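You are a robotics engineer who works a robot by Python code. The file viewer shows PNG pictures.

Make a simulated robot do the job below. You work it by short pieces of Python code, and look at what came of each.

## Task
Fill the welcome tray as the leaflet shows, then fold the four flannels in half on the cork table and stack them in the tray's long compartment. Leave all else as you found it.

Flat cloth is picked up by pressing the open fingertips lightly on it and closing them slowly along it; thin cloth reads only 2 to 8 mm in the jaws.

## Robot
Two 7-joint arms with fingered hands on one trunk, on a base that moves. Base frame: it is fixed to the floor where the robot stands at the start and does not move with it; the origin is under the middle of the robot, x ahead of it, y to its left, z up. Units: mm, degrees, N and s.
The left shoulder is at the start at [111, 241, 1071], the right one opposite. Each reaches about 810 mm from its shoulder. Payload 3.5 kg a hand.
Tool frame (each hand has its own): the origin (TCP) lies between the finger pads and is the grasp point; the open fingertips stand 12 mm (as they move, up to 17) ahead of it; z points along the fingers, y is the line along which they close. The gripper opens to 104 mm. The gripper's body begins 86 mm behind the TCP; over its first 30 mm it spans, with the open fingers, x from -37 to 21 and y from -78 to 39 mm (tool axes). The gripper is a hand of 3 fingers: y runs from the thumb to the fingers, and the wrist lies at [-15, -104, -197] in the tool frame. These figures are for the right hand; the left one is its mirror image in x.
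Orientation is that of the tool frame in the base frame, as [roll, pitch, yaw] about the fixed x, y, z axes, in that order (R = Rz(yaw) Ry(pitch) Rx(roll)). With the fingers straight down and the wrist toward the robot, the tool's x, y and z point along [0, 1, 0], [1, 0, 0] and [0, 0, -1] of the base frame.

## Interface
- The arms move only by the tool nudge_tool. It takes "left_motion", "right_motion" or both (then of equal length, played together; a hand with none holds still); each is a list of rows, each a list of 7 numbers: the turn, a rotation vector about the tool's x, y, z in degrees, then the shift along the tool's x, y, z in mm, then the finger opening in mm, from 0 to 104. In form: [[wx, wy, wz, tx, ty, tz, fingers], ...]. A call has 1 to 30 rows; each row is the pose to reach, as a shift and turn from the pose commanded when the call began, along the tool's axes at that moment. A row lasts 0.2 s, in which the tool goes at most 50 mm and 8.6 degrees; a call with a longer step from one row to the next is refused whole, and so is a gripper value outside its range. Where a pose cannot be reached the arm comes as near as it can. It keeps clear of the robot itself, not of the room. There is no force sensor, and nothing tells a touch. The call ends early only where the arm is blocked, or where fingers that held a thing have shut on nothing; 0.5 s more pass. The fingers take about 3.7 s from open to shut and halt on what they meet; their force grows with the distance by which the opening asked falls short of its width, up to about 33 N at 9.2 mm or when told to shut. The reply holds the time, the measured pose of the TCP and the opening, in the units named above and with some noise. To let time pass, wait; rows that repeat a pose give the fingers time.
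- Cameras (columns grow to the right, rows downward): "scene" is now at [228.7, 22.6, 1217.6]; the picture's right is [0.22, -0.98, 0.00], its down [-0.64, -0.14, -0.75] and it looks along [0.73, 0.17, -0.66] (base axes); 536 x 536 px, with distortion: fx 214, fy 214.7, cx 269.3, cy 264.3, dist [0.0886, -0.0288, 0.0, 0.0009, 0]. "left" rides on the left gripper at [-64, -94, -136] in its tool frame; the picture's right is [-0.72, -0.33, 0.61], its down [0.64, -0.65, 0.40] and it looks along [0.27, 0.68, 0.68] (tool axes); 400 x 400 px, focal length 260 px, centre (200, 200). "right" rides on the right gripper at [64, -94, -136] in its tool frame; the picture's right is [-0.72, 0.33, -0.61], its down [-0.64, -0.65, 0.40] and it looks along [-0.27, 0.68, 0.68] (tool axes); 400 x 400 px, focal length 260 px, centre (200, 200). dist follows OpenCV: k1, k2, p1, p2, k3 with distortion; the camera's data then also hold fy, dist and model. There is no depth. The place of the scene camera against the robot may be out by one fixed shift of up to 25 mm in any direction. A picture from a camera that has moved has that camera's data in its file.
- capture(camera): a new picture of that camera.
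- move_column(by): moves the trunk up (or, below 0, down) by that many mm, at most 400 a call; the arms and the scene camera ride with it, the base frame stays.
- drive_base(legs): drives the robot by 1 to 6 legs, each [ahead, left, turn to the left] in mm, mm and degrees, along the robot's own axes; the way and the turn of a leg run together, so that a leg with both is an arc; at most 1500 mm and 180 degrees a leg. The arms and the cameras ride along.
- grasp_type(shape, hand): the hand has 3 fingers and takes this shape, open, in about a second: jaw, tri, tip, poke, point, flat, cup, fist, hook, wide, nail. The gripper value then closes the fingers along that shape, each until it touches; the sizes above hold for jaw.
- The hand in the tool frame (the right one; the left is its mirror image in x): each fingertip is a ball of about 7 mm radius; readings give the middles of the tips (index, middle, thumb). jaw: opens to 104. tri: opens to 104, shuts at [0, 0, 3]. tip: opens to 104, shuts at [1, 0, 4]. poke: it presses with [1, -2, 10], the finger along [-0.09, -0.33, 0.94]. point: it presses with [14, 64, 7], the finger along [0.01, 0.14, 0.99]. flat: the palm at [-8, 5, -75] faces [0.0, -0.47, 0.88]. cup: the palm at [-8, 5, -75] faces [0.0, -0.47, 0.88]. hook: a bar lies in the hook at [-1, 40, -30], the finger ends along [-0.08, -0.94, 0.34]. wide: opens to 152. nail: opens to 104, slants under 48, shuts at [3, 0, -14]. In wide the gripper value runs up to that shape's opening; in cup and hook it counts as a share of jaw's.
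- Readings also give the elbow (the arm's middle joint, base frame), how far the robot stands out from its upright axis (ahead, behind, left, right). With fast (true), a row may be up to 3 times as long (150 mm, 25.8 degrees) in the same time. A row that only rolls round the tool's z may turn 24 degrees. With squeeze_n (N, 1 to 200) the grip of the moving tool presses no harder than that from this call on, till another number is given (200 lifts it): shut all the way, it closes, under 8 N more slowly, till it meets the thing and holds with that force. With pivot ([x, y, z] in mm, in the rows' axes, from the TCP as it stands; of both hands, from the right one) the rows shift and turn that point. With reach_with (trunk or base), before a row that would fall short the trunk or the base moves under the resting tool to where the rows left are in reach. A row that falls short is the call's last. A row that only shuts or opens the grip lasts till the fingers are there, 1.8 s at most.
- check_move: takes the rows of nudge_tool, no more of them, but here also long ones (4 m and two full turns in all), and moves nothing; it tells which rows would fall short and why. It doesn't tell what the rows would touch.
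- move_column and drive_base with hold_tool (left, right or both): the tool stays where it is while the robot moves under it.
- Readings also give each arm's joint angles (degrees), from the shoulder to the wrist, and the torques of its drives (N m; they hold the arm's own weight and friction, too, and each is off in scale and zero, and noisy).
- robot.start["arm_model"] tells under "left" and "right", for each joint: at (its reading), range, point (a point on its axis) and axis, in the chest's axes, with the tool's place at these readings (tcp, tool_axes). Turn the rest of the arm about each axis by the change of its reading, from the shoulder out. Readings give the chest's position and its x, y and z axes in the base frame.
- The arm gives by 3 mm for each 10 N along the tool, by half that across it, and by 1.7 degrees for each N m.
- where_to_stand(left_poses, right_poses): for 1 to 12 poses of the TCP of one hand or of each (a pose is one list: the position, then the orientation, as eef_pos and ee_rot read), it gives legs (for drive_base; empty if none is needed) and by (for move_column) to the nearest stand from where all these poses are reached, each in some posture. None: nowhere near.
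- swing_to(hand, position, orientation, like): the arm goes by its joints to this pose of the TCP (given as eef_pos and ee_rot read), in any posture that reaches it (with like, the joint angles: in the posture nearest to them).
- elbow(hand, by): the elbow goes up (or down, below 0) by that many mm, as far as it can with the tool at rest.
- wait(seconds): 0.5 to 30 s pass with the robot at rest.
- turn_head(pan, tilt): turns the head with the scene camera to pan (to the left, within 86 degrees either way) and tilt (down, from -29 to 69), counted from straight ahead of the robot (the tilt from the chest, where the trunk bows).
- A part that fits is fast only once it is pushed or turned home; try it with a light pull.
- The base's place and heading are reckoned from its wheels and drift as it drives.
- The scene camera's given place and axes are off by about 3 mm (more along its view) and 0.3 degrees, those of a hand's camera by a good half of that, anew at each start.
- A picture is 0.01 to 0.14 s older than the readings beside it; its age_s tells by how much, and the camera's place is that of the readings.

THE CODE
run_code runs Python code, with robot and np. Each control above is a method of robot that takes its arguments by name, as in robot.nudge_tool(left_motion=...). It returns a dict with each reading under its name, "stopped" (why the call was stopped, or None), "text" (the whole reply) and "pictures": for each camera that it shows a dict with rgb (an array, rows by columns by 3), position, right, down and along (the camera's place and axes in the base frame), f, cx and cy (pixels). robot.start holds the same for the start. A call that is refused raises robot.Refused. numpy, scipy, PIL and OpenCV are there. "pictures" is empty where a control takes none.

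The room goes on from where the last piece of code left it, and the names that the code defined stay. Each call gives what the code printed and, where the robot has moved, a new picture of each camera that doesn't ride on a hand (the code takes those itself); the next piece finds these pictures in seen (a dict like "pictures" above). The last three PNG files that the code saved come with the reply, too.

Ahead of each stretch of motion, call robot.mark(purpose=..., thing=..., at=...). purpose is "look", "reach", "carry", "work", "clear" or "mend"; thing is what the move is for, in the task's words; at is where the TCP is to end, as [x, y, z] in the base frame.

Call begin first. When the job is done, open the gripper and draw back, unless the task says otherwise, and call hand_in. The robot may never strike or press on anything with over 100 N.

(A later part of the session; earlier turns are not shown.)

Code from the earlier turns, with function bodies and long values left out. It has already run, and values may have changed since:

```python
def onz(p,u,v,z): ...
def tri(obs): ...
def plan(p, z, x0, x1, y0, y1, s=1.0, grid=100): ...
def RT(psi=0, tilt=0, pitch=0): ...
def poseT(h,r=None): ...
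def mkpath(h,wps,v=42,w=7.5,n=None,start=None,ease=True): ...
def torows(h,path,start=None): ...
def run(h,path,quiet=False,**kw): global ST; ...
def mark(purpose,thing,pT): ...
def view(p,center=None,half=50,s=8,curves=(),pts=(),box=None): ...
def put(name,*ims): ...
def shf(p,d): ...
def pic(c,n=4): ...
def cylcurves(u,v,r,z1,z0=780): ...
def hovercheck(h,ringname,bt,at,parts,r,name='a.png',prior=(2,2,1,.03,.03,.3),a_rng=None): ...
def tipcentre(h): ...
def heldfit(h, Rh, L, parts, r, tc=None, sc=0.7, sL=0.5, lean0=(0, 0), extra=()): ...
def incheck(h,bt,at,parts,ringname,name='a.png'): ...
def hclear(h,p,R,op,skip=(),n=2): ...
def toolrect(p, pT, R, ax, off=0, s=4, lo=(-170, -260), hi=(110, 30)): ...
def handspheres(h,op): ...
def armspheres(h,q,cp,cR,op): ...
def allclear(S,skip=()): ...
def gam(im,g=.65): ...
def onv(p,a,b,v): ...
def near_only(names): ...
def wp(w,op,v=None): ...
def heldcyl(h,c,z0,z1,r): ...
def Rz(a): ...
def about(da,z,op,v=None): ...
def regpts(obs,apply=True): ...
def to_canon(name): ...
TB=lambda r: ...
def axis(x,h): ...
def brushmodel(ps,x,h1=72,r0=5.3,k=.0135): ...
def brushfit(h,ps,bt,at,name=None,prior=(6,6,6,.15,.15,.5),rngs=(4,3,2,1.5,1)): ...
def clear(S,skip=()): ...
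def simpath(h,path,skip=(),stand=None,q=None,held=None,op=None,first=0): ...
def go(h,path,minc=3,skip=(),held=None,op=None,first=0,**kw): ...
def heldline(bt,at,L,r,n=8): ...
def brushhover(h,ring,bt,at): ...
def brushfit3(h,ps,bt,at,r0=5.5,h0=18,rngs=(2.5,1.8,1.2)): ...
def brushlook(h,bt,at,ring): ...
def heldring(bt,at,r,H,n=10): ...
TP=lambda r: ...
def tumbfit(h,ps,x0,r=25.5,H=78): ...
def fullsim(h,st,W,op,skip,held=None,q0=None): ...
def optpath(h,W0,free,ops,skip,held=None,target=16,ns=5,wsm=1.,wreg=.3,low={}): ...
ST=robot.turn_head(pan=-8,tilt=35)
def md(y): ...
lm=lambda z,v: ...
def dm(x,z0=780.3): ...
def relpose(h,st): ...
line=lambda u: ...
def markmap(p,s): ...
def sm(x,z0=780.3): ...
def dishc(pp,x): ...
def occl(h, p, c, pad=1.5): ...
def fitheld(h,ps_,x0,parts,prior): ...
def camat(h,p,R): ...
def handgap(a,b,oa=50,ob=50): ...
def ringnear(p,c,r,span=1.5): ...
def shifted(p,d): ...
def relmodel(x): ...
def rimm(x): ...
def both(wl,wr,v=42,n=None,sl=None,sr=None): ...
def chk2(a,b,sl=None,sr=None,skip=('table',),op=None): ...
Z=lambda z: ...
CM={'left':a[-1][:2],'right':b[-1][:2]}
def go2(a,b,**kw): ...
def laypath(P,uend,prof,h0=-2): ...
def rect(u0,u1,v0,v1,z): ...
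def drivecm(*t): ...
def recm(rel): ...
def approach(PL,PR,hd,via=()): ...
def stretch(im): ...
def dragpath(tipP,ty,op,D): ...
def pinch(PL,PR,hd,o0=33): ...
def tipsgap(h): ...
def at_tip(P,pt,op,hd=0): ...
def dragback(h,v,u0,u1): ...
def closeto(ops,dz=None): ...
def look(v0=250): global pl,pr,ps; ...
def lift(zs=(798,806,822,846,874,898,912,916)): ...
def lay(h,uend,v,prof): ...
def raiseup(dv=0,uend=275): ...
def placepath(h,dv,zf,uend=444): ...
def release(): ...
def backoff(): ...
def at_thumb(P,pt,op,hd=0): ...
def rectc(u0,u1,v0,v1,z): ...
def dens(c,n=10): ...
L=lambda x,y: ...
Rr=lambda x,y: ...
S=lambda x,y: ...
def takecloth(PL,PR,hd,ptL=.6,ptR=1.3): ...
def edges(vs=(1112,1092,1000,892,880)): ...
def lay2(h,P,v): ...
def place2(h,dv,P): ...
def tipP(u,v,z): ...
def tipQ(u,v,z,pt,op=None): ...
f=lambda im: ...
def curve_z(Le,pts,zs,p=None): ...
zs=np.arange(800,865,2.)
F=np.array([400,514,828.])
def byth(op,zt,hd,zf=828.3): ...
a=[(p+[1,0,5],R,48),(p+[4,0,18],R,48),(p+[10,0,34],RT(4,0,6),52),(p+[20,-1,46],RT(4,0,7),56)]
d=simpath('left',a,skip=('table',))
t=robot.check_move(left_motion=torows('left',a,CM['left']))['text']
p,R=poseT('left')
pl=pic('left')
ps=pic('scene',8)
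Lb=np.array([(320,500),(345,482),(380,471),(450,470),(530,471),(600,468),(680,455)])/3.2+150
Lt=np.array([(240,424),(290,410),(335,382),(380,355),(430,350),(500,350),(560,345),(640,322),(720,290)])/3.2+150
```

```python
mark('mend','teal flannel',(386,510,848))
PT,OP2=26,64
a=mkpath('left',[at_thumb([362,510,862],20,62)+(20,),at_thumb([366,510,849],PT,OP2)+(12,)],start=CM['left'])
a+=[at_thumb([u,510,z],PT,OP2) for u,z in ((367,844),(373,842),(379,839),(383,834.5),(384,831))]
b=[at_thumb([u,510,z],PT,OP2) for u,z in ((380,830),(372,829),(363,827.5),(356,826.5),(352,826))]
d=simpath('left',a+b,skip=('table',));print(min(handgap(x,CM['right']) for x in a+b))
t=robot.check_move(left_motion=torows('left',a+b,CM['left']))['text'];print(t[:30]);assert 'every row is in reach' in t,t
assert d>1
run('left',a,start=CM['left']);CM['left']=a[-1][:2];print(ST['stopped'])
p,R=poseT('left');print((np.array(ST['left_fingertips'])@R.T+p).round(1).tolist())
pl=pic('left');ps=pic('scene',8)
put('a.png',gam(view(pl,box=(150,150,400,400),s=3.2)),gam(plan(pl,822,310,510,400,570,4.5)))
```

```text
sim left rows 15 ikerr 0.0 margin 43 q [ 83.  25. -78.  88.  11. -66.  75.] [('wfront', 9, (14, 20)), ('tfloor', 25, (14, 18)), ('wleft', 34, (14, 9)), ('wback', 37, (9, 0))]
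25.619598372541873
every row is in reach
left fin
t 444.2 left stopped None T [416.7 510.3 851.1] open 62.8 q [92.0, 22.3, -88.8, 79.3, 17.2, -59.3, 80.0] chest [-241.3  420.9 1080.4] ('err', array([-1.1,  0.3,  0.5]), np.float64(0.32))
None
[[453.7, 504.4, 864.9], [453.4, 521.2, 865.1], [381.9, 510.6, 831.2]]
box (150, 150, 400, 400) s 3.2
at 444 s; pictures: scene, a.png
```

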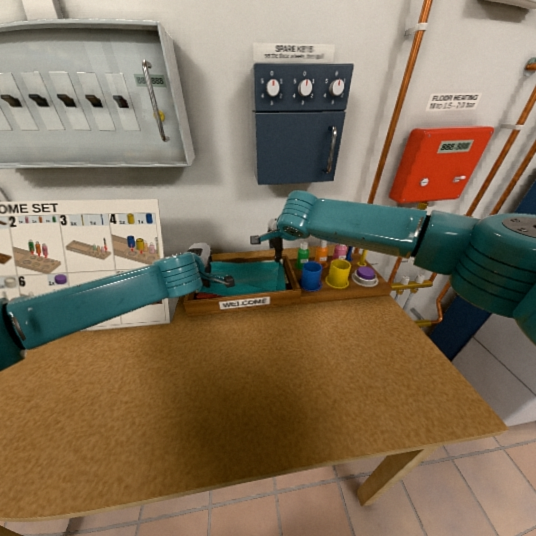

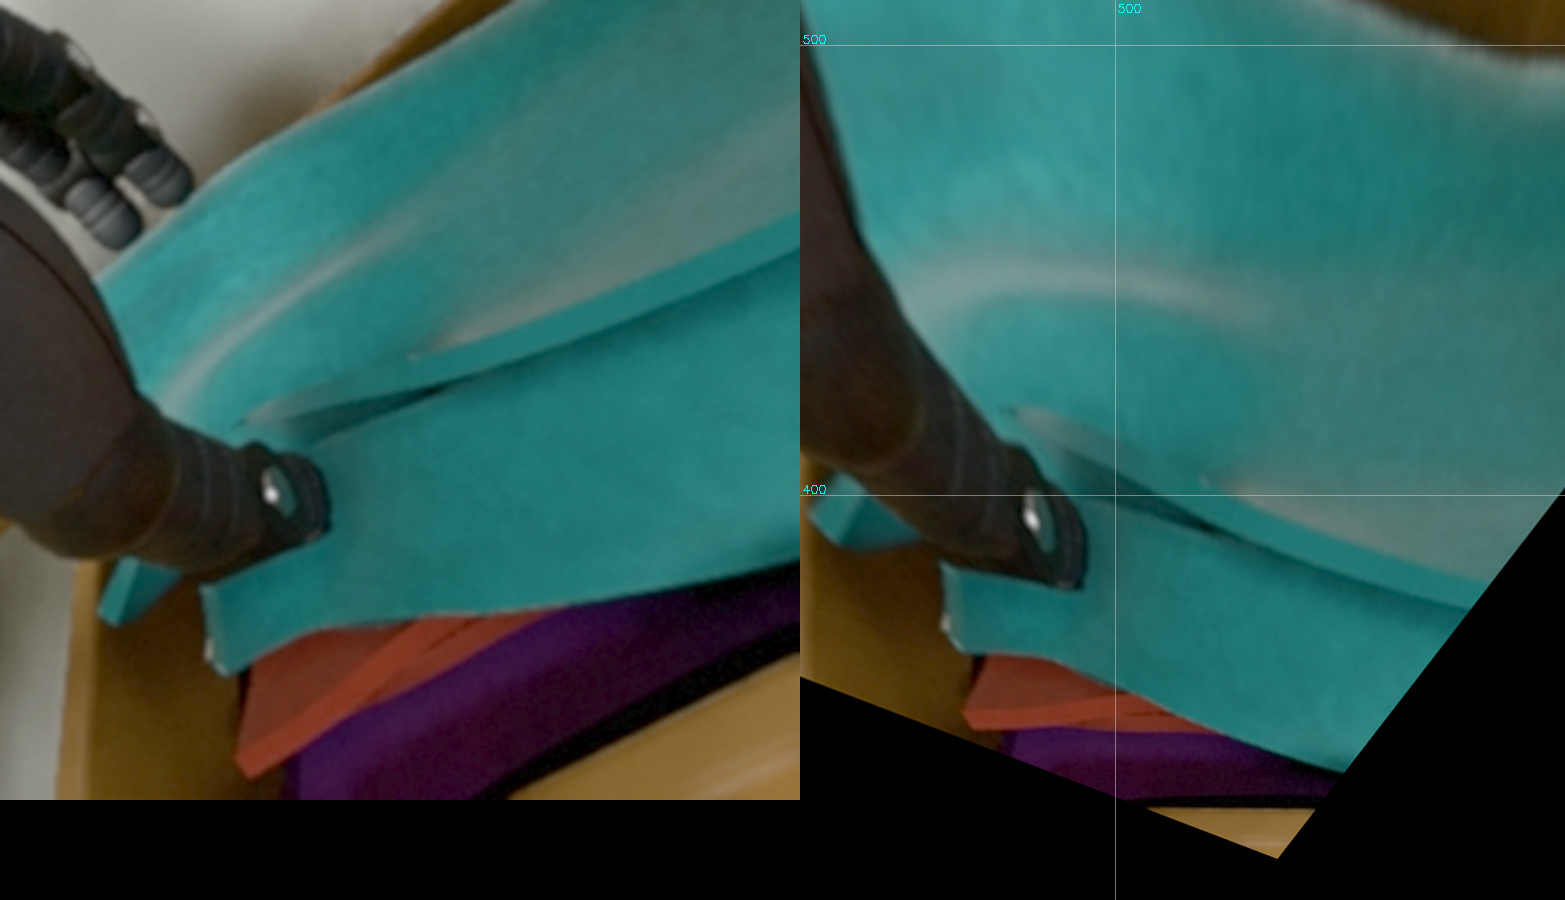

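```python
run('left',b,start=CM['left']);CM['left']=b[-1][:2];print(ST['stopped'])
p,R=poseT('left');print((np.array(ST['left_fingertips'])@R.T+p).round(1).tolist())
pl=pic('left');ps=pic('scene',8);pr=pic('right')
put('a.png',gam(view(pl,box=(150,150,400,400),s=3.2)),gam(plan(pl,822,310,510,400,570,4.5)))
put('b.png',gam(view(ps,box=(180,245,310,315),s=8)),gam(plan(pr,826,300,510,250,440,2.7)))
```

```text
t 445.6 left stopped None T [385.3 510.6 844.7] open 44.9 q [90.1, 25.7, -88.5, 88.8, 14.2, -64.9, 82.7] chest [-241.   420.9 1080.4] ('err', array([-0.5,  0.6, -0.9]), np.float64(0.42))
None
[[410.2, 504.7, 853.7], [414.5, 521.5, 855.4], [365.0, 510.9, 832.4]]
box (150, 150, 400, 400) s 3.2
box (180, 245, 310, 315) s 8
at 446 s; pictures: scene, a.png, b.png
```

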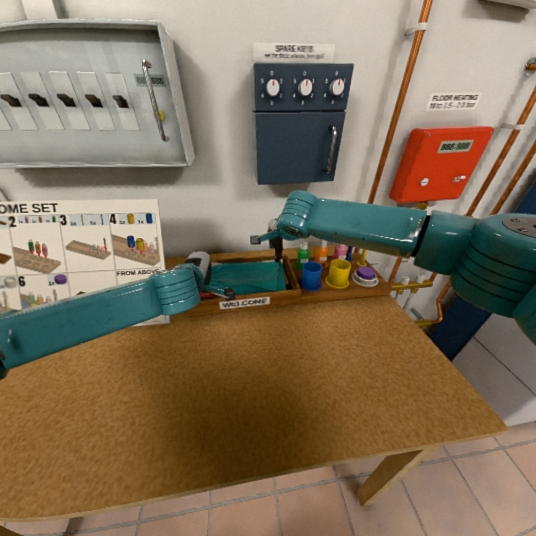

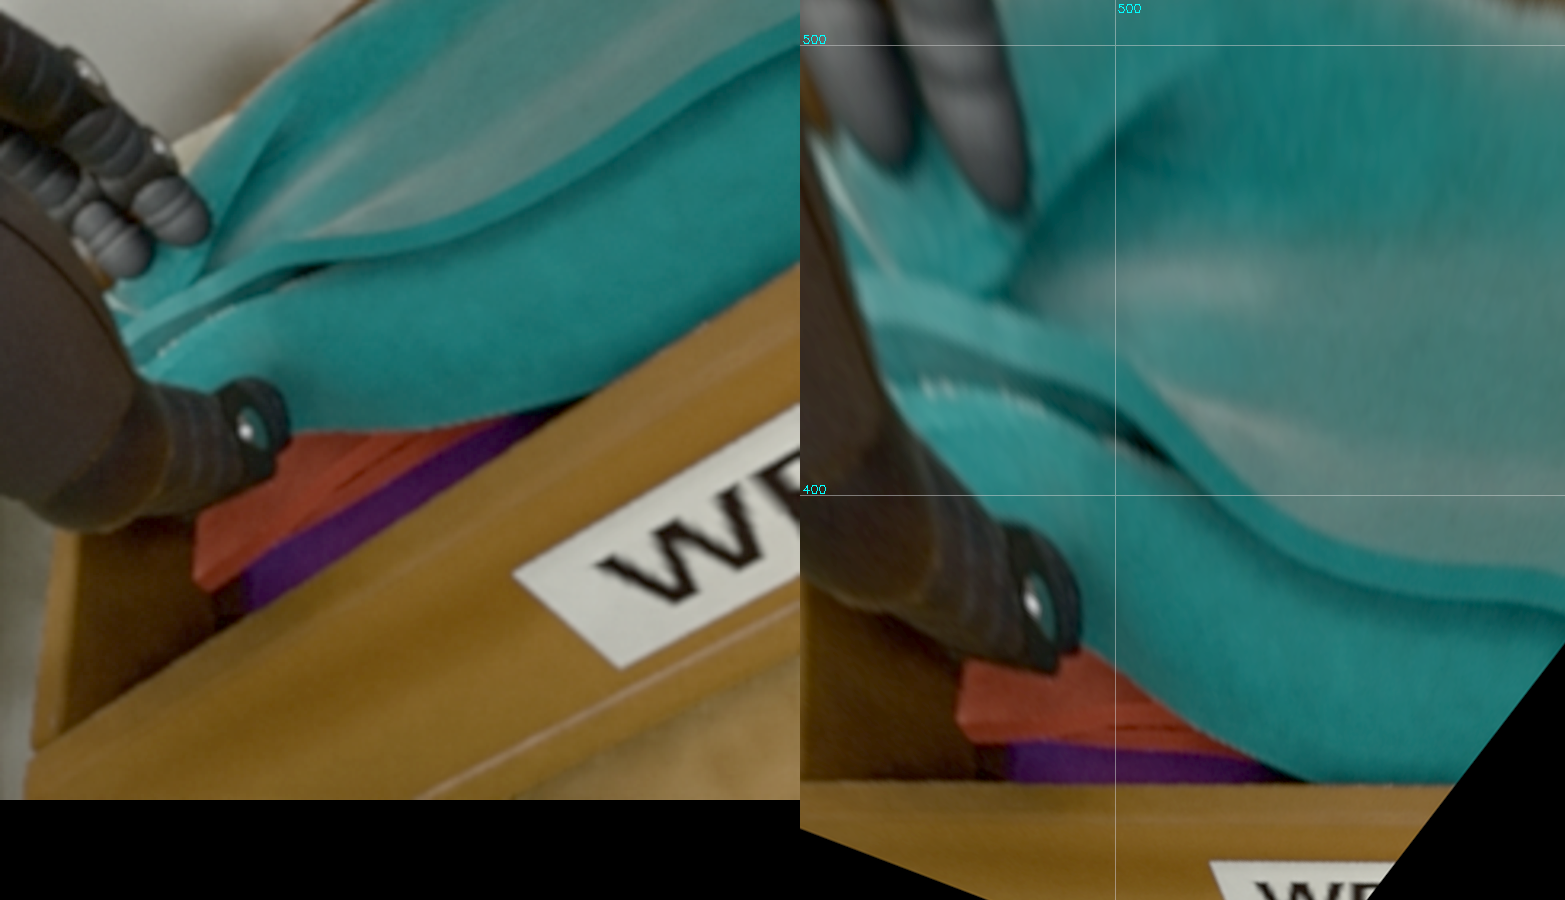

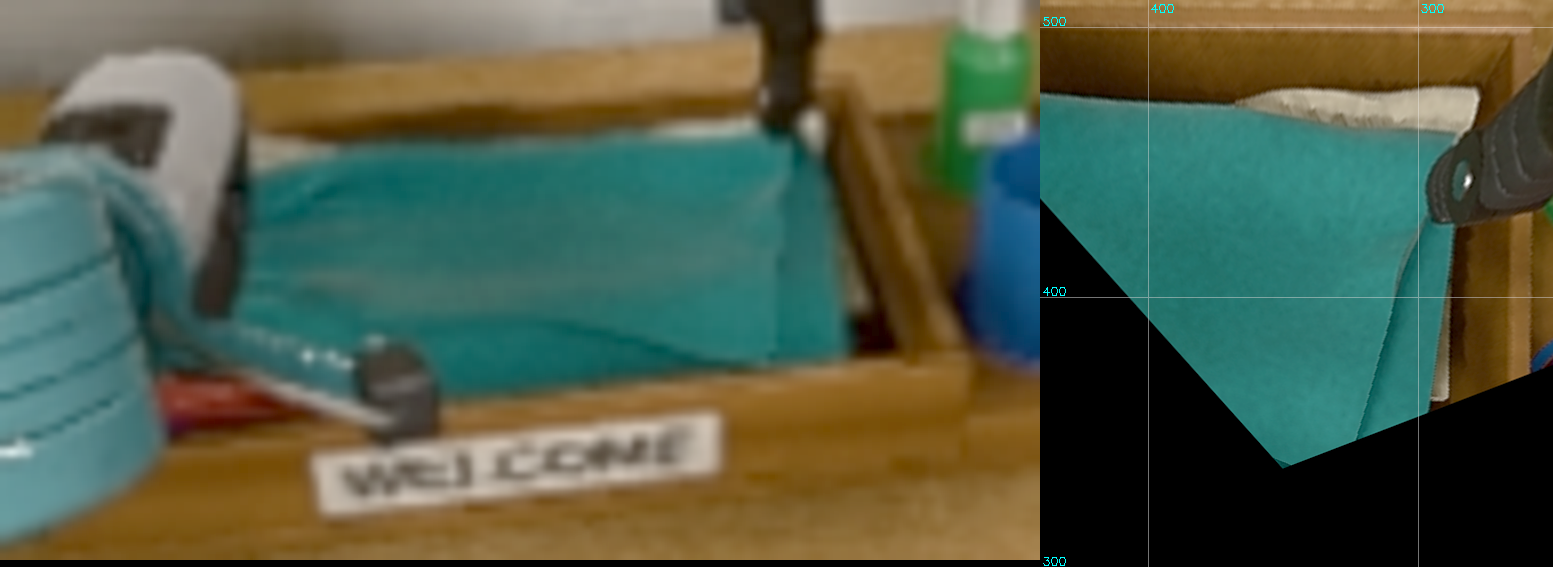

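```python
mark('mend','teal flannel',(425,508,900))
p,R=CM['left']
a=[(p+[3,0,8],R,66),(p+[8,0,22],RT(0,0,22),66),(p+[18,0,38],RT(0,0,16),62),(p+[30,-1,50],RT(0,0,10),56),(np.array([424,508,900.]),RT(0,0,5),52)]
d=simpath('left',a,skip=('table',));print(min(handgap(x,CM['right']) for x in a))
t=robot.check_move(left_motion=torows('left',a,CM['left']))['text'];print(t[:30]);assert 'every row is in reach' in t,t
run('left',a,start=CM['left']);CM['left']=a[-1][:2];print(ST['stopped'])
p,R=poseT('left');print((np.array(ST['left_fingertips'])@R.T+p).round(1).tolist())
pl=pic('left');ps=pic('scene',8);pr=pic('right')
put('a.png',gam(view(pl,box=(130,130,400,400),s=3)),gam(view(pr,box=(0,130,270,400),s=3)))
put('b.png',gam(view(ps,box=(180,245,310,315),s=11)))
put('c.png',gam(plan(pl,845,300,510,380,570,3.5)),gam(plan(pr,845,300,510,250,440,3.5)))
```

```text
 sim left rows 5 ikerr 0.0 margin 35 q [101.  12. -79.  56.  51. -66.  49.] [('wfront', 13, (0, 20)), ('tfloor', 33, (0, 18)), ('wleft', 36, (0, 18)), ('leaflet', 51, (4, 32))]
27.074657495757904
every row is in reach
left fin
t 447.1 left stopped None T [422.9 507.8 898.8] open 51.6 q [102.0, 12.6, -82.2, 56.2, 53.3, -65.4, 49.5] chest [-241.   420.6 1080.7] ('err', array([-1.1, -0.2, -1.2]), np.float64(0.3))
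None
[[456.6, 501.8, 897.2], [457.2, 519.1, 898.1], [390.3, 507.6, 892.6]]
box (130, 130, 400, 400) s 3
box (0, 130, 270, 400) s 3
box (180, 245, 310, 315) s 11
at 447 s; pictures: scene, a.png, b.png, c.png
```

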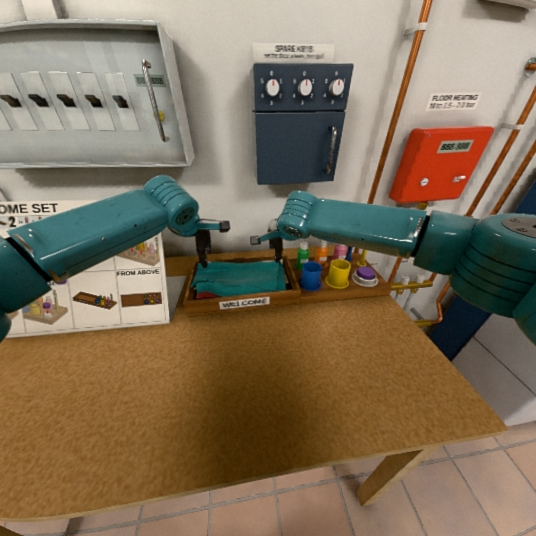

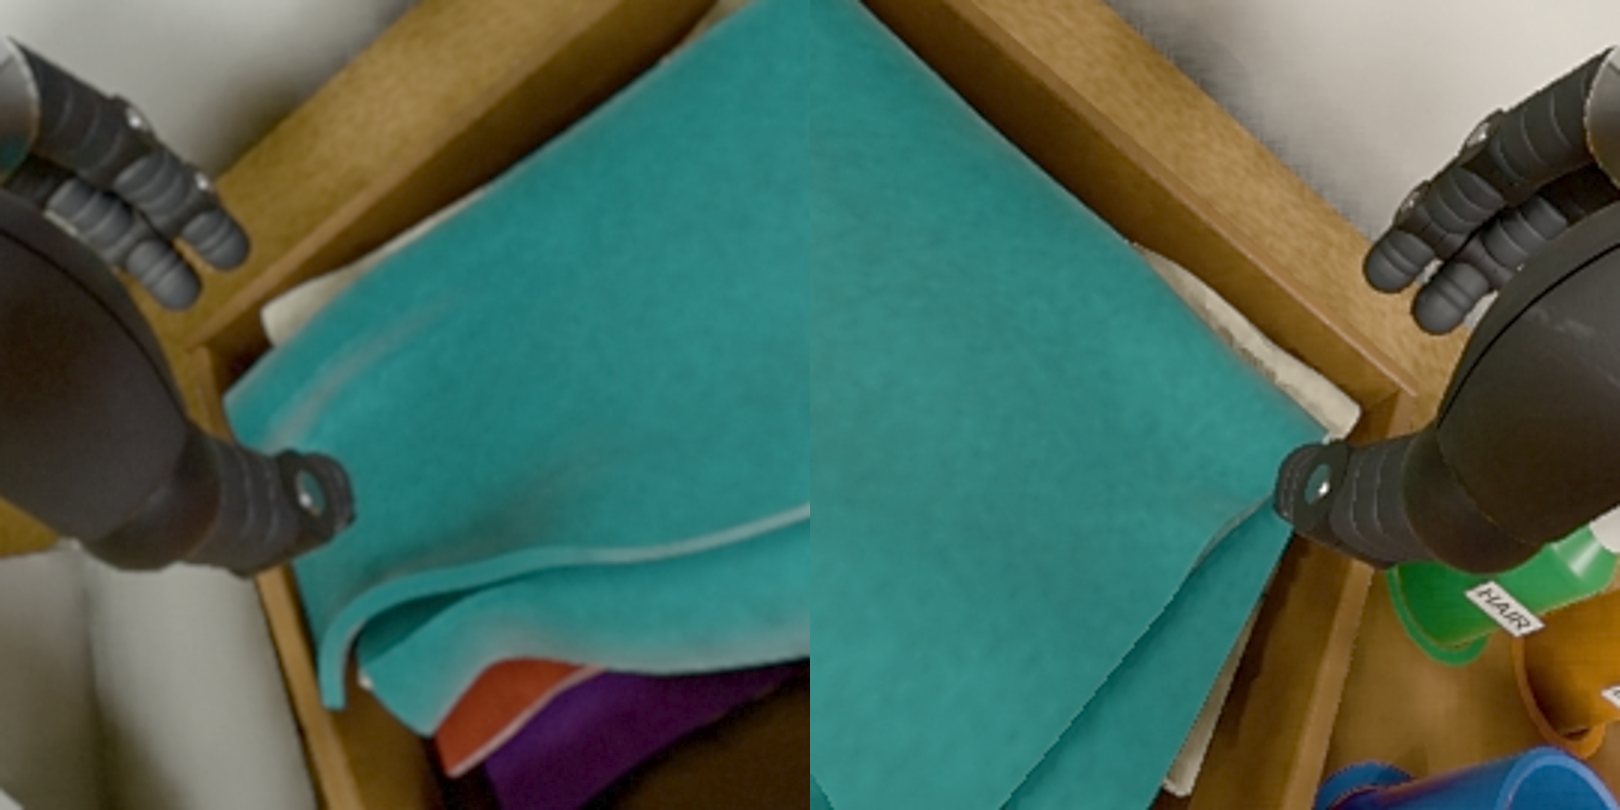

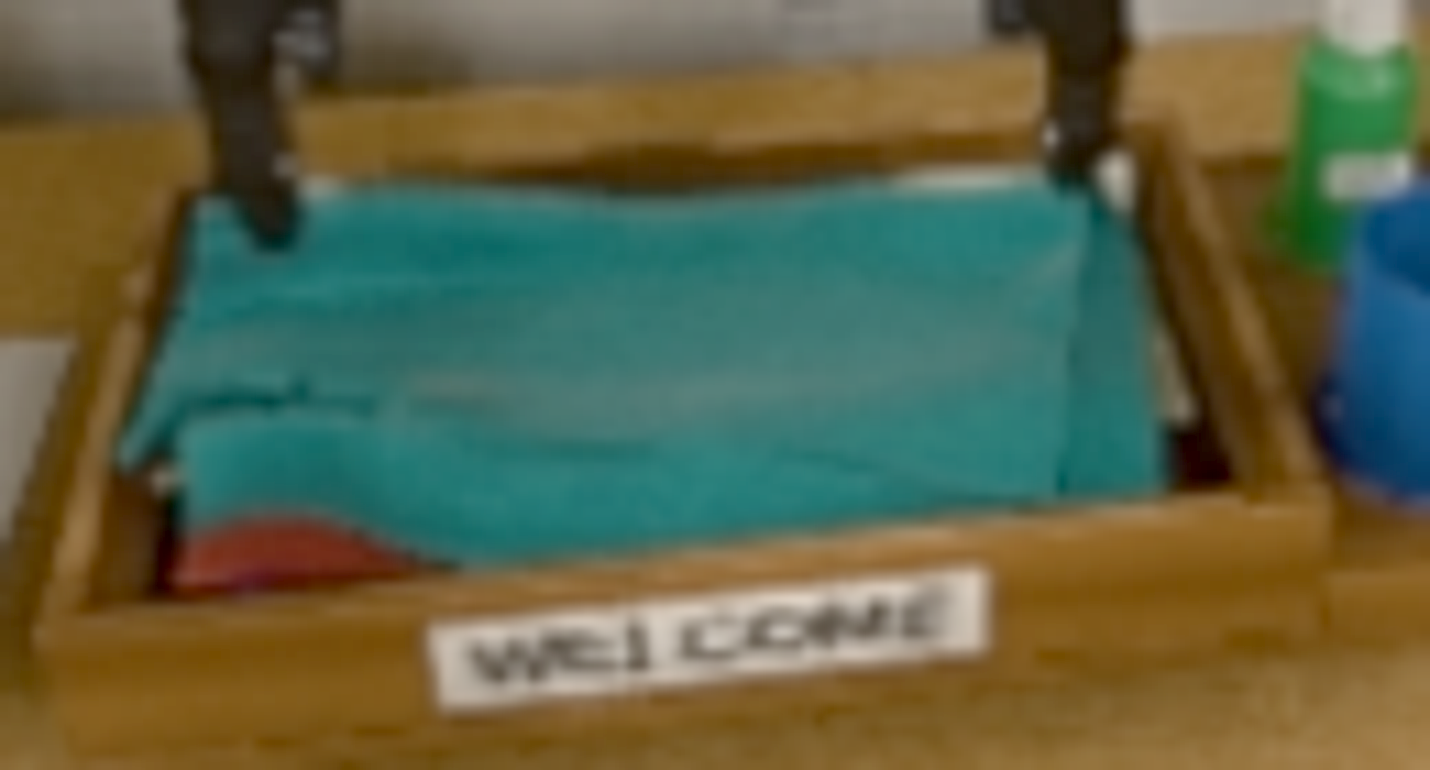

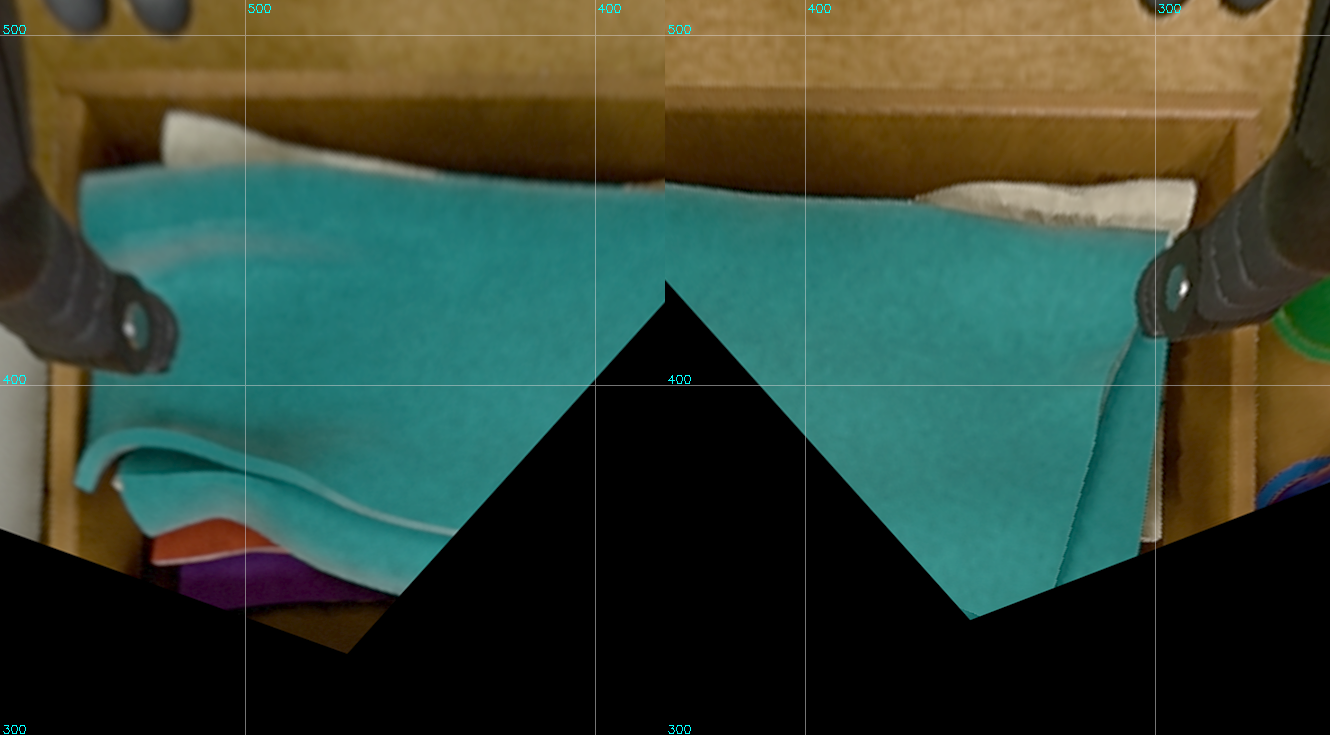

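```python
L=lambda x,y:(pl,130+x/3,130+y/3);Rr=lambda x,y:(pr,(x-810)/3,130+y/3);S=lambda x,y:(ps,180+x/11,245+y/11)
print('teal BL',tri([L(222,403),S(195,203)]))
print('teal BR',tri([Rr(1330,437),S(1092,196)]))
print('cream BR',tri([Rr(1360,408),S(1132,158)]))
print('cream FRbot',tri([Rr(1187,795),S(1195,425)]))
print('top corner',tri([L(335,710),S(125,470)]))
print('cream FL',tri([L(360,685),S(158,482)]))
Lf=np.array([(240,385),(290,335),(340,290),(400,252),(470,210),(540,160),(620,100)])/3+130
curve_z(Lf,[(180+x/11,245+y/11) for x,y in ((330,198),(400,183),(480,186),(560,194))],np.arange(820,880,2.))
Lr=np.array([(1325-810,432),(1280-810,392),(1230-810,345),(1180-810,290),(1130-810,243),(1060-810,185),(960-810,95)])/3+[0,130]
curve_z(Lr,[(180+x/11,245+y/11) for x,y in ((1030,187),(960,191),(900,188),(820,183))],np.arange(820,880,2.),pr)
Lr=np.array([(1275-810,497),(1240-810,520),(1205-810,555),(1175-810,603),(1130-810,660),(1060-810,745)])/3+[0,130]
for z in (830,840,850): print(z,np.array([onz(pr,x,y,z) for x,y in Lr]).round().tolist())
for z in (830,840,850): print(z,np.array([onz(ps,180+x/11,245+y/11,z) for x,y in ((1085,240),(1078,300),(1068,380),(1060,470))]).round().tolist())
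```

```text
teal BL (array([446. , 537.9, 860.6]), [0.5, 0.5])
teal BR (array([445.5, 294.9, 838.6]), [3.0, 3.0])
cream BR (array([476.8, 278.3, 826.2]), [0.0, 0.0])
cream FRbot (array([365.3, 284.9, 817.2]), [0.0, 0.0])
top corner (array([372.7, 551.4, 834.1]), [0.8, 0.8])
cream FL (array([376.7, 546.3, 826.1]), [1.3, 1.3])
[460.8, 506.2, 848.2]
[455.6, 486.5, 854.5]
[454.5, 465.6, 851.9]
[456.8, 444.8, 845.4]
[452.5, 313.5, 836.2]
[458.0, 332.8, 833.1]
[460.9, 349.8, 834.1]
[455.7, 372.9, 841.9]
830 [[428.0, 297.0, 830.0], [416.0, 304.0, 830.0], [404.0, 309.0, 830.0], [391.0, 311.0, 830.0], [376.0, 314.0, 830.0], [358.0, 320.0, 830.0]]
840 [[421.0, 302.0, 840.0], [410.0, 308.0, 840.0], [398.0, 313.0, 840.0], [386.0, 314.0, 840.0], [372.0, 318.0, 840.0], [355.0, 323.0, 840.0]]
850 [[413.0, 306.0, 850.0], [403.0, 312.0, 850.0], [392.0, 317.0, 850.0], [380.0, 318.0, 850.0], [368.0, 322.0, 850.0], [351.0, 326.0, 850.0]]
830 [[433.0, 301.0, 830.0], [406.0, 308.0, 830.0], [373.0, 317.0, 830.0], [339.0, 326.0, 830.0]]
840 [[420.0, 304.0, 840.0], [393.0, 311.0, 840.0], [361.0, 320.0, 840.0], [328.0, 328.0, 840.0]]
850 [[406.0, 307.0, 850.0], [381.0, 314.0, 850.0], [349.0, 322.0, 850.0], [317.0, 330.0, 850.0]]
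at 447 s; pictures: none, as the robot has not moved
```

```python
mark('mend','teal flannel',(443,322,843))
def tipS(u,v,z,pt,op,hd=0): return at_tip([u,v,z],pt,op,hd)
a=[tipS(464,509,892,5,46),tipS(471,510,877,5,40),tipS(473,510,863,4,37),tipS(473,510,855,4,36),tipS(473,510,852.5,4,36)]
b=[tipS(460,317,888,9,40),tipS(466,320,872,6,38),tipS(468,322,855,3,36),tipS(468,322,844,2,36),tipS(468,322,839.5,2,36)]
d,g,ok=chk2(a,b,CM['left'],CM['right']);print(d,g,ok)
assert ok and d>2 and g>3
go2(a,b)
for h in CM:
    p,R=poseT(h);print(h,(np.array(ST[h+'_fingertips'])@R.T+p).round(1).tolist())
pl=pic('left');ps=pic('scene',8);pr=pic('right')
put('a.png',gam(view(pl,box=(130,130,400,400),s=3)),gam(view(pr,box=(0,130,270,400),s=3)))
```

```text
sim left rows 5 ikerr 0.0 margin 28 q [ 98.   5. -80.  39.  53. -58.  41.] [('wback', 17, (4, 0)), ('wleft', 31, (4, 9)), ('leaflet', 43, (4, 34)), ('tfloor', 50, (4, 18))]
 sim right rows 5 ikerr 0.1 margin 25 q [ 99.   2. -84.  33.  59. -56.  37.] [('wback', 12, (4, 1)), ('wright', 34, (4, 9)), ('tfloor', 38, (4, 18)), ('trayblock', 46, (4, 9))]
 gap 18 every row is in reach
11.997518570834679 18.29544665744804 True
t 448.4 left stopped None T [447.5 510.5 854.5] open 34.8 q [98.2, 5.8, -81.5, 40.1, 53.3, -57.5, 42.4] chest [-241.2  420.9 1080.7] ('err', array([-0.2,  0.5, -0.2]), np.float64(0.5))
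t 448.4 right stopped None T [442.4 320.5 843.2] open 36.3 q [99.9, 3.2, -88.3, 34.7, 62.7, -54.5, 39.2] chest [-241.2  420.9 1080.7] ('err', array([-0.5, -1.5,  0.6]), np.float64(0.27))
left [[472.9, 504.3, 852.6], [473.5, 521.4, 852.7], [421.8, 510.4, 849.8]]
right [[467.3, 326.7, 840.1], [467.9, 309.3, 839.9], [416.3, 321.2, 839.1]]
box (130, 130, 400, 400) s 3
box (0, 130, 270, 400) s 3
at 448 s; pictures: scene, a.png
```

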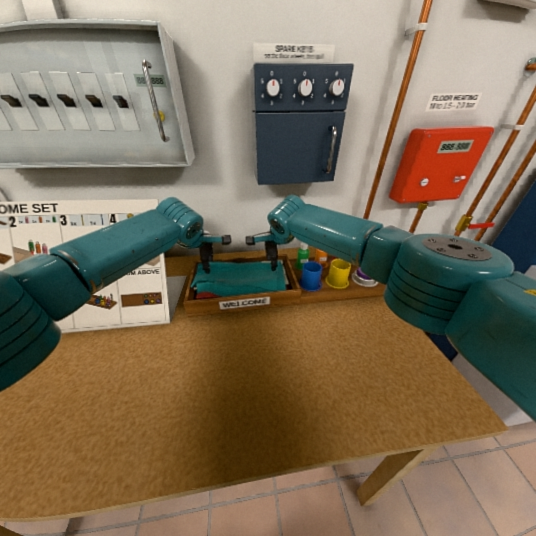

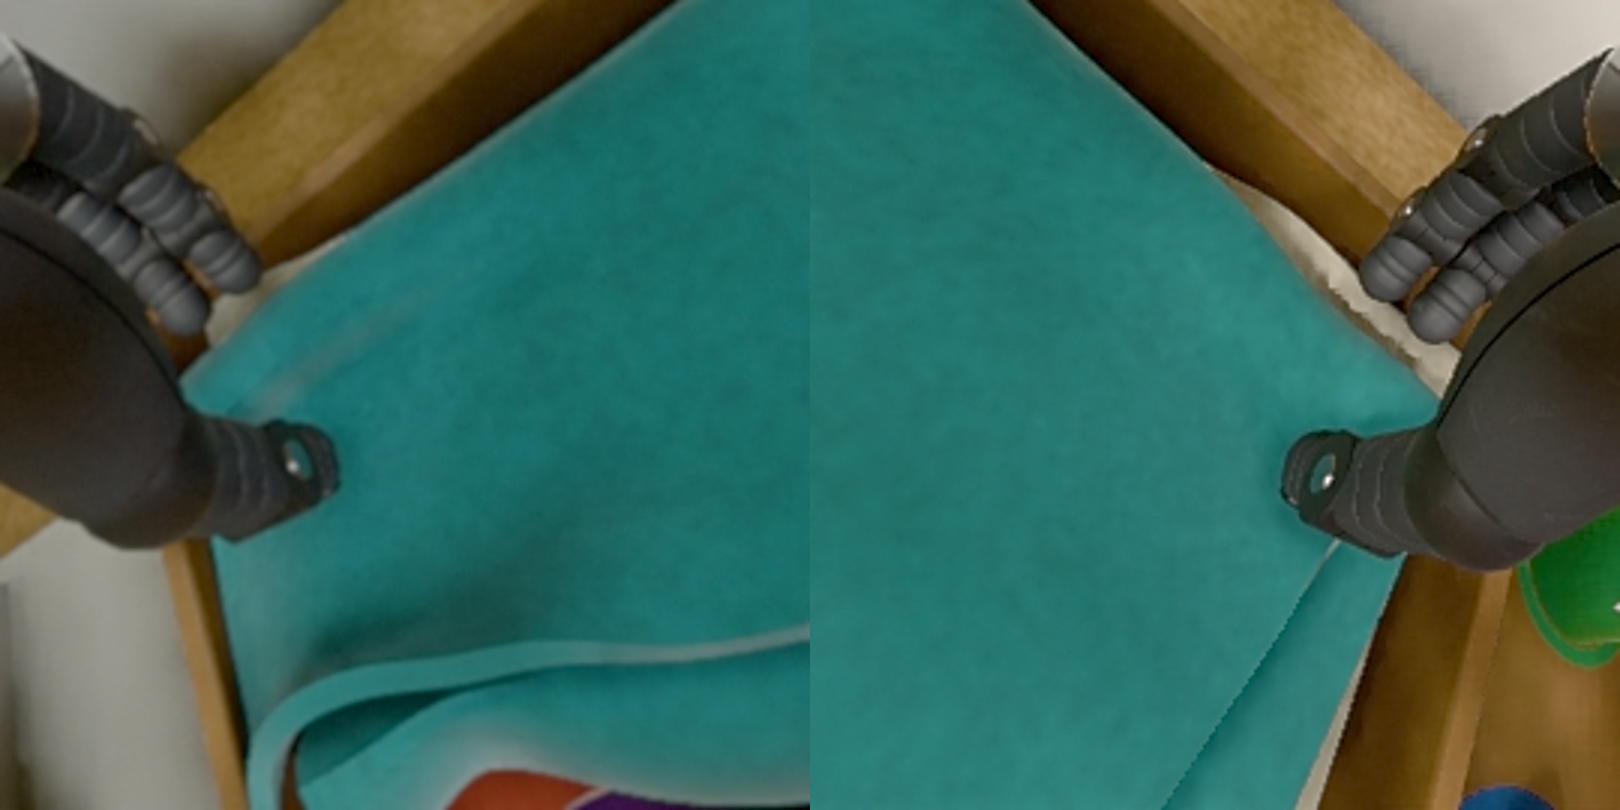

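```python
(pL,RL_),(pR,RR_)=CM['left'],CM['right']
ops=[32,28,24,20,16];du=[-1.5,-3,-4.5,-6,-7.5]
go2([(pL+[x,0,0],RL_,o) for o,x in zip(ops,du)],[(pR+[x,0,0],RR_,o) for o,x in zip(ops,du)],squeeze_n=25)
for h in CM:
    p,R=poseT(h);print(h,(np.array(ST[h+'_fingertips'])@R.T+p).round(1).tolist(),tipsgap(h))
pl=pic('left');ps=pic('scene',8);pr=pic('right')
put('a.png',gam(view(pl,box=(130,130,400,400),s=3)),gam(view(pr,box=(0,130,270,400),s=3)))
```

```text
t 449.8 left stopped None T [439.2 510.8 854.3] open 15.6 q [97.8, 8.4, -81.9, 46.0, 51.9, -59.2, 45.6] chest [-241.2  420.9 1080.7] ('err', array([-1. ,  0.8, -0.4]), np.float64(0.5))
t 449.8 right stopped None T [435.  320.9 843.4] open 15.3 q [100.0, 5.9, -89.0, 40.9, 61.0, -55.8, 43.2] chest [-241.2  420.9 1080.7] ('err', array([-0.4, -1.1,  0.8]), np.float64(0.41))
left [[450.7, 504.6, 851.9], [451.0, 521.4, 854.3], [434.6, 509.8, 854.2]] [17. 20.]
right [[444.2, 325.0, 841.4], [446.6, 310.0, 842.2], [425.7, 322.2, 841.8]] [18.8 24.2]
box (130, 130, 400, 400) s 3
box (0, 130, 270, 400) s 3
at 450 s; pictures: scene, a.png
```

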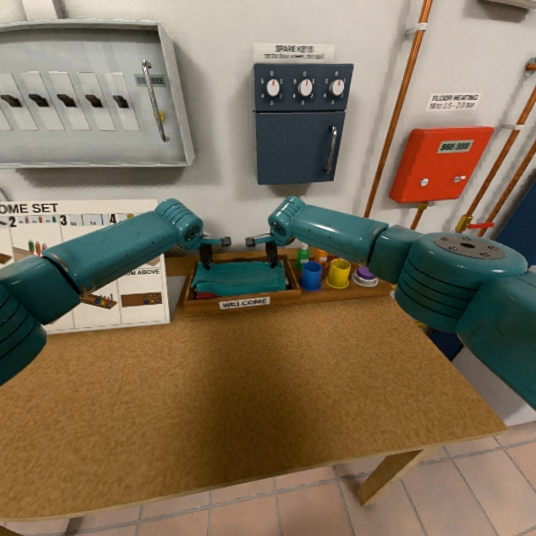

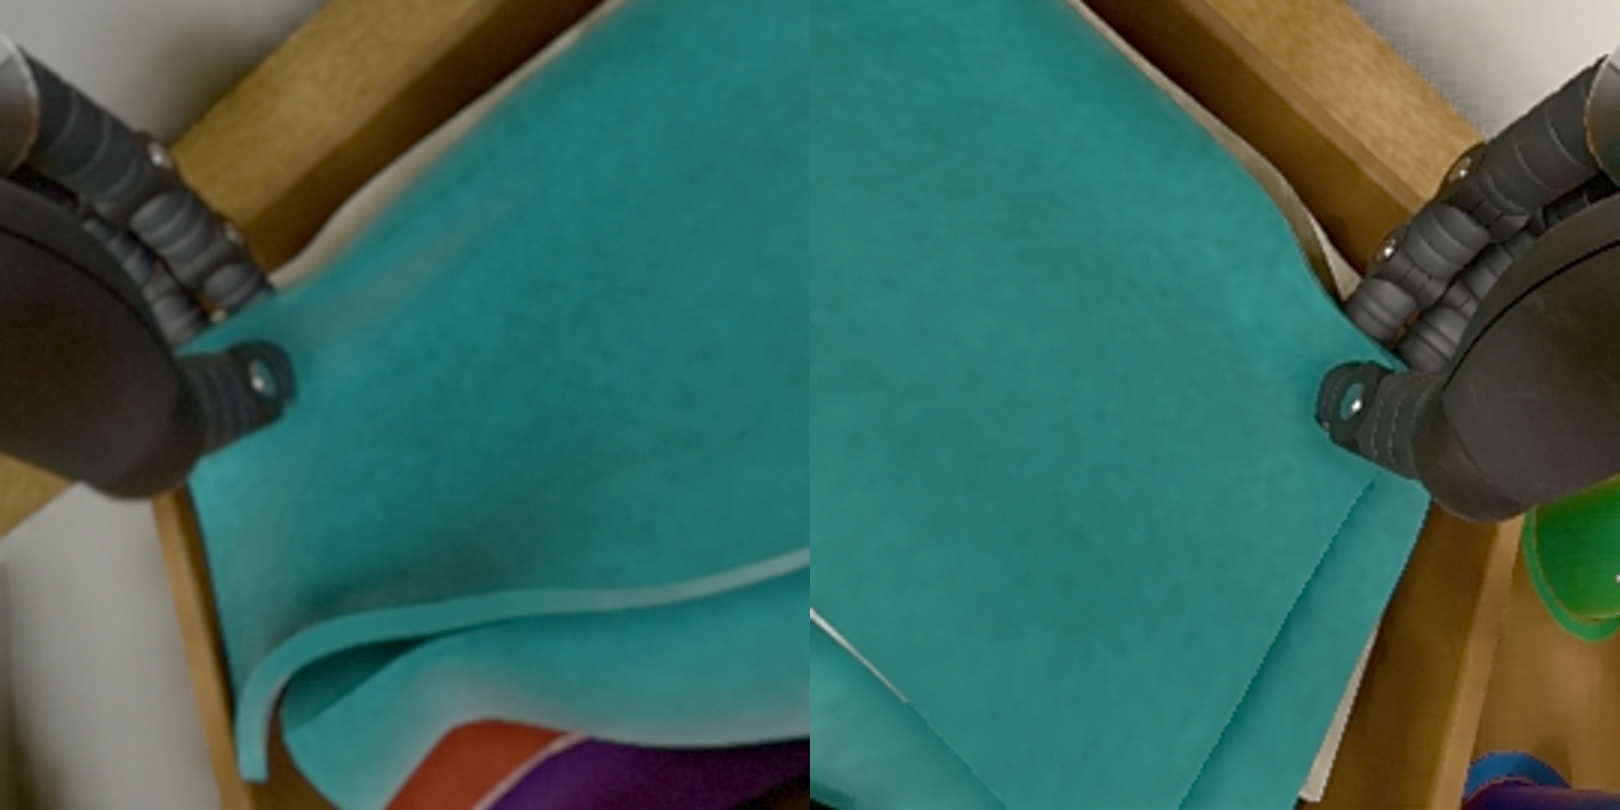

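```python
(pL,RL_),(pR,RR_)=CM['left'],CM['right']
go2([(pL,RL_,0)]*2,[(pR,RR_,0)]*2,squeeze_n=25);print(tipsgap('left'),tipsgap('right'))
a=[(pL+[du,0,dz],RL_,0) for du,dz in ((-1,4),(-4,13),(-9,25),(-12,31))];b=[(pR+[du,0,dz],RR_,0) for du,dz in ((-1,5),(-3,16),(-6,31),(-8,40))]
go2(a,b);print(tipsgap('left'),tipsgap('right'))
pl=pic('left');ps=pic('scene',8);pr=pic('right')
put('a.png',gam(view(pl,box=(130,130,400,400),s=3)),gam(view(pr,box=(0,130,270,400),s=3)))
put('b.png',gam(view(ps,box=(180,235,310,315),s=9)))
```

```text
t 451.4 left stopped None T [439.3 510.1 854.4] open 5.5 q [97.8, 8.4, -81.9, 45.9, 52.0, -59.1, 45.6] chest [-241.2  420.9 1080.7] ('err', array([-1. ,  0.1, -0.3]), np.float64(0.45))
t 451.4 right stopped None T [435.  321.2 843.7] open 5.4 q [100.0, 5.9, -89.0, 40.9, 61.1, -55.8, 43.1] chest [-241.2  420.9 1080.7] ('err', array([-0.3, -0.8,  1.1]), np.float64(0.41))
[14.9 15. ] [17.2 22.4]
t 452.7 left stopped None T [427.4 510.1 885.9] open 4.8 q [101.2, 11.7, -83.1, 53.5, 53.7, -63.5, 48.6] chest [-241.3  420.9 1080.9] ('err', array([-0.9,  0.1,  0.2]), np.float64(0.58))
t 452.7 right stopped None T [427.  320.3 883.1] open 1.3 q [104.5, 8.8, -90.3, 47.3, 63.5, -59.9, 45.4] chest [-241.3  420.9 1080.9] ('err', array([-0.3, -1.7,  0.5]), np.float64(0.41))
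[14.3 16.9] [16.5 20.2]
box (130, 130, 400, 400) s 3
box (0, 130, 270, 400) s 3
box (180, 235, 310, 315) s 9
at 453 s; pictures: scene, a.png, b.png
```

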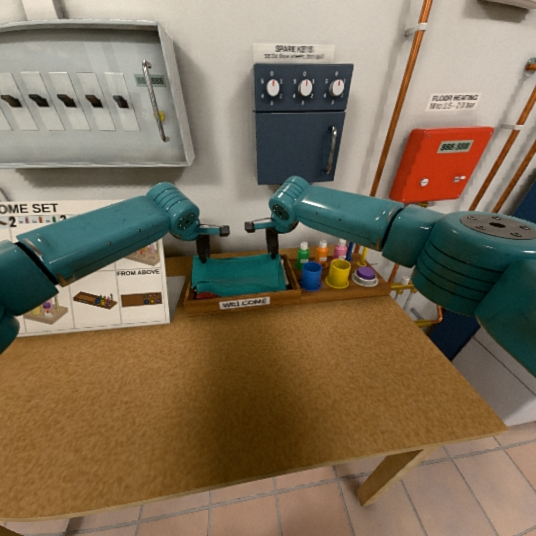

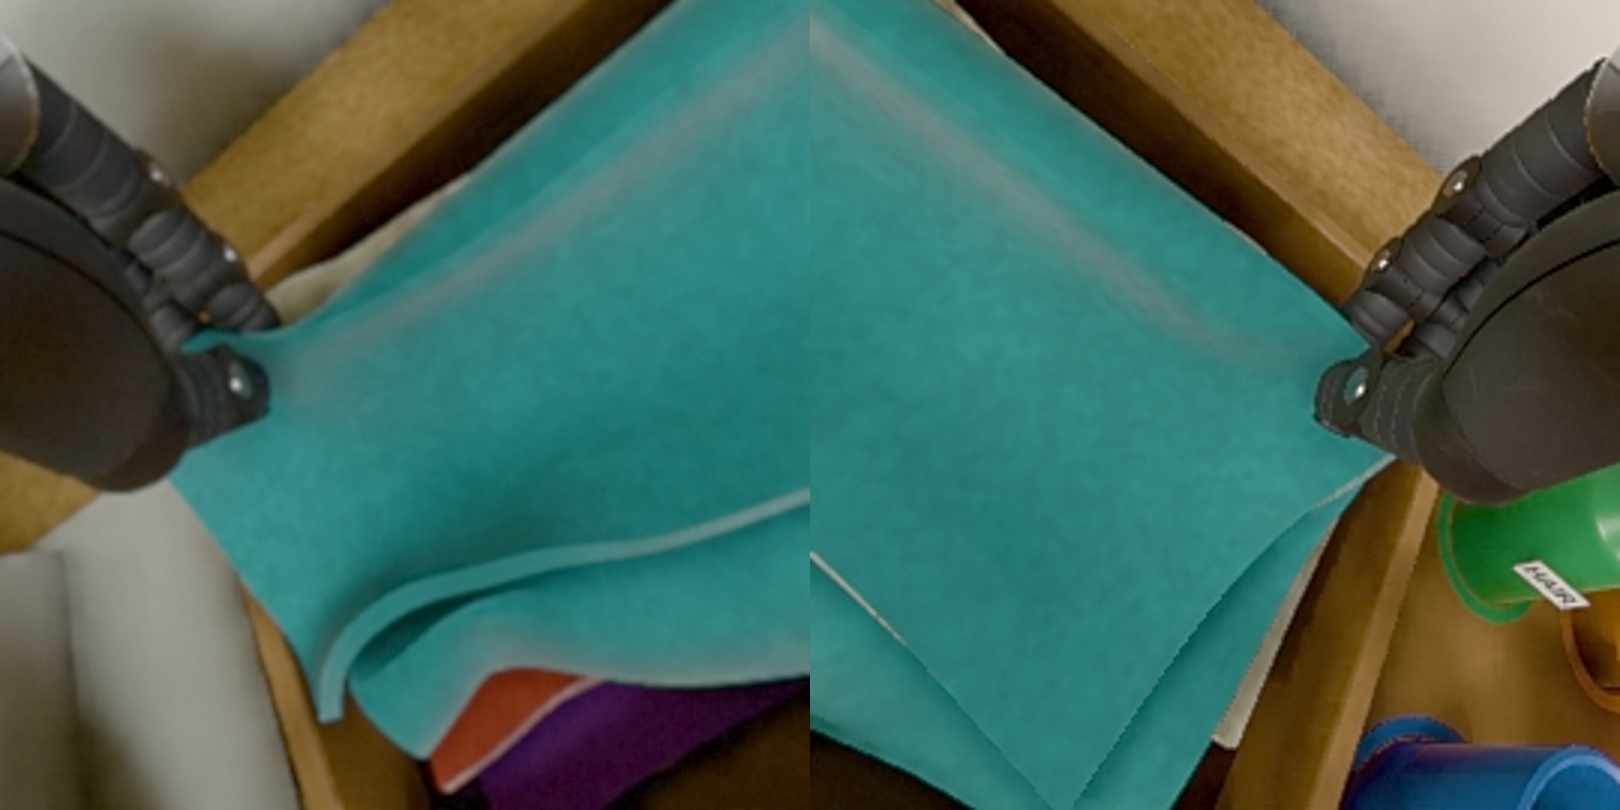

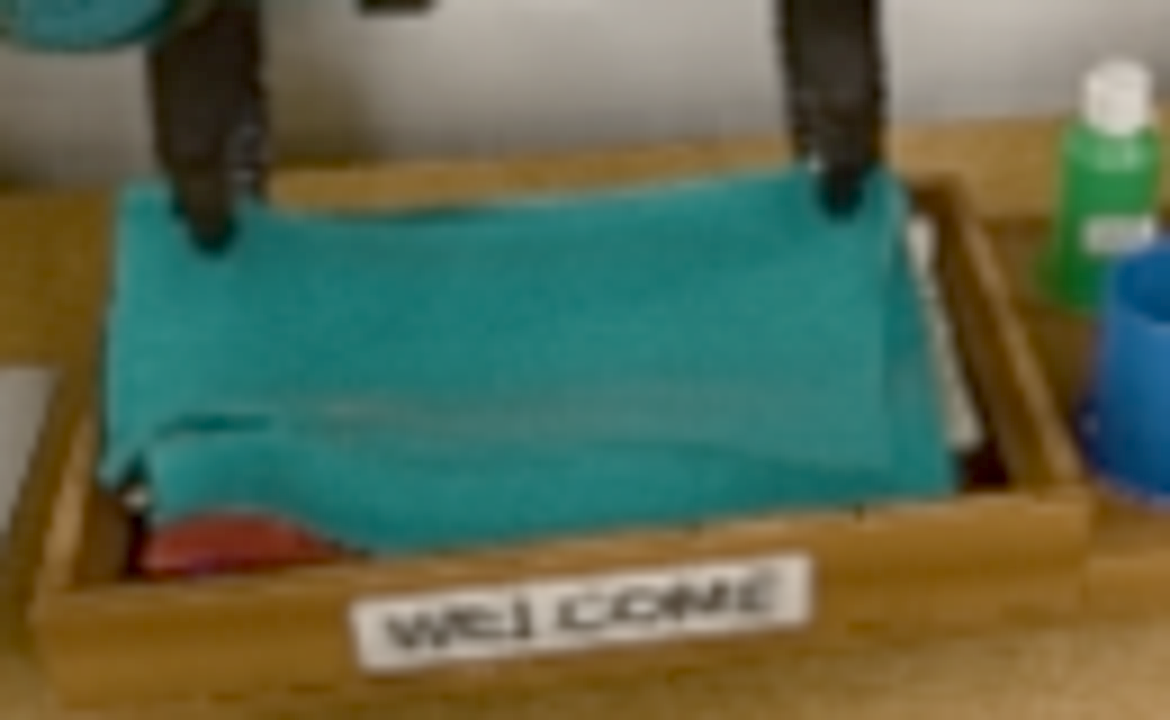

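```python
mark('mend','teal flannel',(260,318,975))
(pL,RL_),(pR,RR_)=CM['left'],CM['right']
wl=[(np.array([402,510,925.]),RT(0,0,3),0,22),(np.array([378,510,972.]),RT(0,0,2),0,26),(np.array([340,510,996.]),RT(0,0,2),0,26),(np.array([262,510,992.]),RT(0,0,2),0,32)]
wr=[(np.array([398,322,920.]),RT(0,0,2),0,22),(np.array([370,321,962.]),RT(0,0,2),0,26),(np.array([335,321,984.]),RT(0,0,2),0,26),(np.array([262,321,980.]),RT(0,0,2),0,32)]
a,b=both(wl,wr,sl=CM['left'],sr=CM['right'])
d,g,ok=chk2(a,b,CM['left'],CM['right'],op=8);assert ok and d>5 and g>5
go2(a,b);print(tipsgap('left'),tipsgap('right'))
pl=pic('left');ps=pic('scene',8);pr=pic('right')
put('a.png',gam(view(pl,box=(0,0,400,400),s=2)),gam(view(pr,box=(0,0,400,400),s=2)))
put('b.png',gam(view(ps,box=(150,190,350,350),s=5)))
```

```text
sim left rows 10 ikerr 0.0 margin 29 q [119.  30. -88. 102.  67. -85.  74.] [('leaflet', 48, (0, 32)), ('wleft', 59, (0, 9)), ('wback', 72, (0, 0)), ('tfloor', 90, (0, 18))]
 sim right rows 10 ikerr 0.0 margin 32 q [118.  30. -88. 103.  66. -83.  73.] [('wright', 60, (0, 9)), ('green', 69, (0, 9)), ('wback', 70, (0, 0)), ('greencap', 72, (0, 12))]
 gap 18 every row is in reach
t 455.2 left stopped None T [260.3 509.9 991. ] open 4.8 q [110.5, 29.2, -77.1, 103.3, 60.8, -92.7, 71.0] chest [-241.2  420.9 1080.7] ('err', array([-1.7, -0.1, -1. ]), np.float64(0.51))
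t 455.2 right stopped None T [261.5 321.1 980.5] open 0.1 q [117.2, 30.0, -87.6, 103.0, 65.1, -84.2, 73.3] chest [-241.2  420.9 1080.7] ('err', array([-0.5,  0.1,  0.5]), np.float64(0.49))
[15.7 17.9] [15.3 18.7]
box (0, 0, 400, 400) s 2
box (0, 0, 400, 400) s 2
box (150, 190, 350, 350) s 5
at 457 s; pictures: scene, a.png, b.png
```

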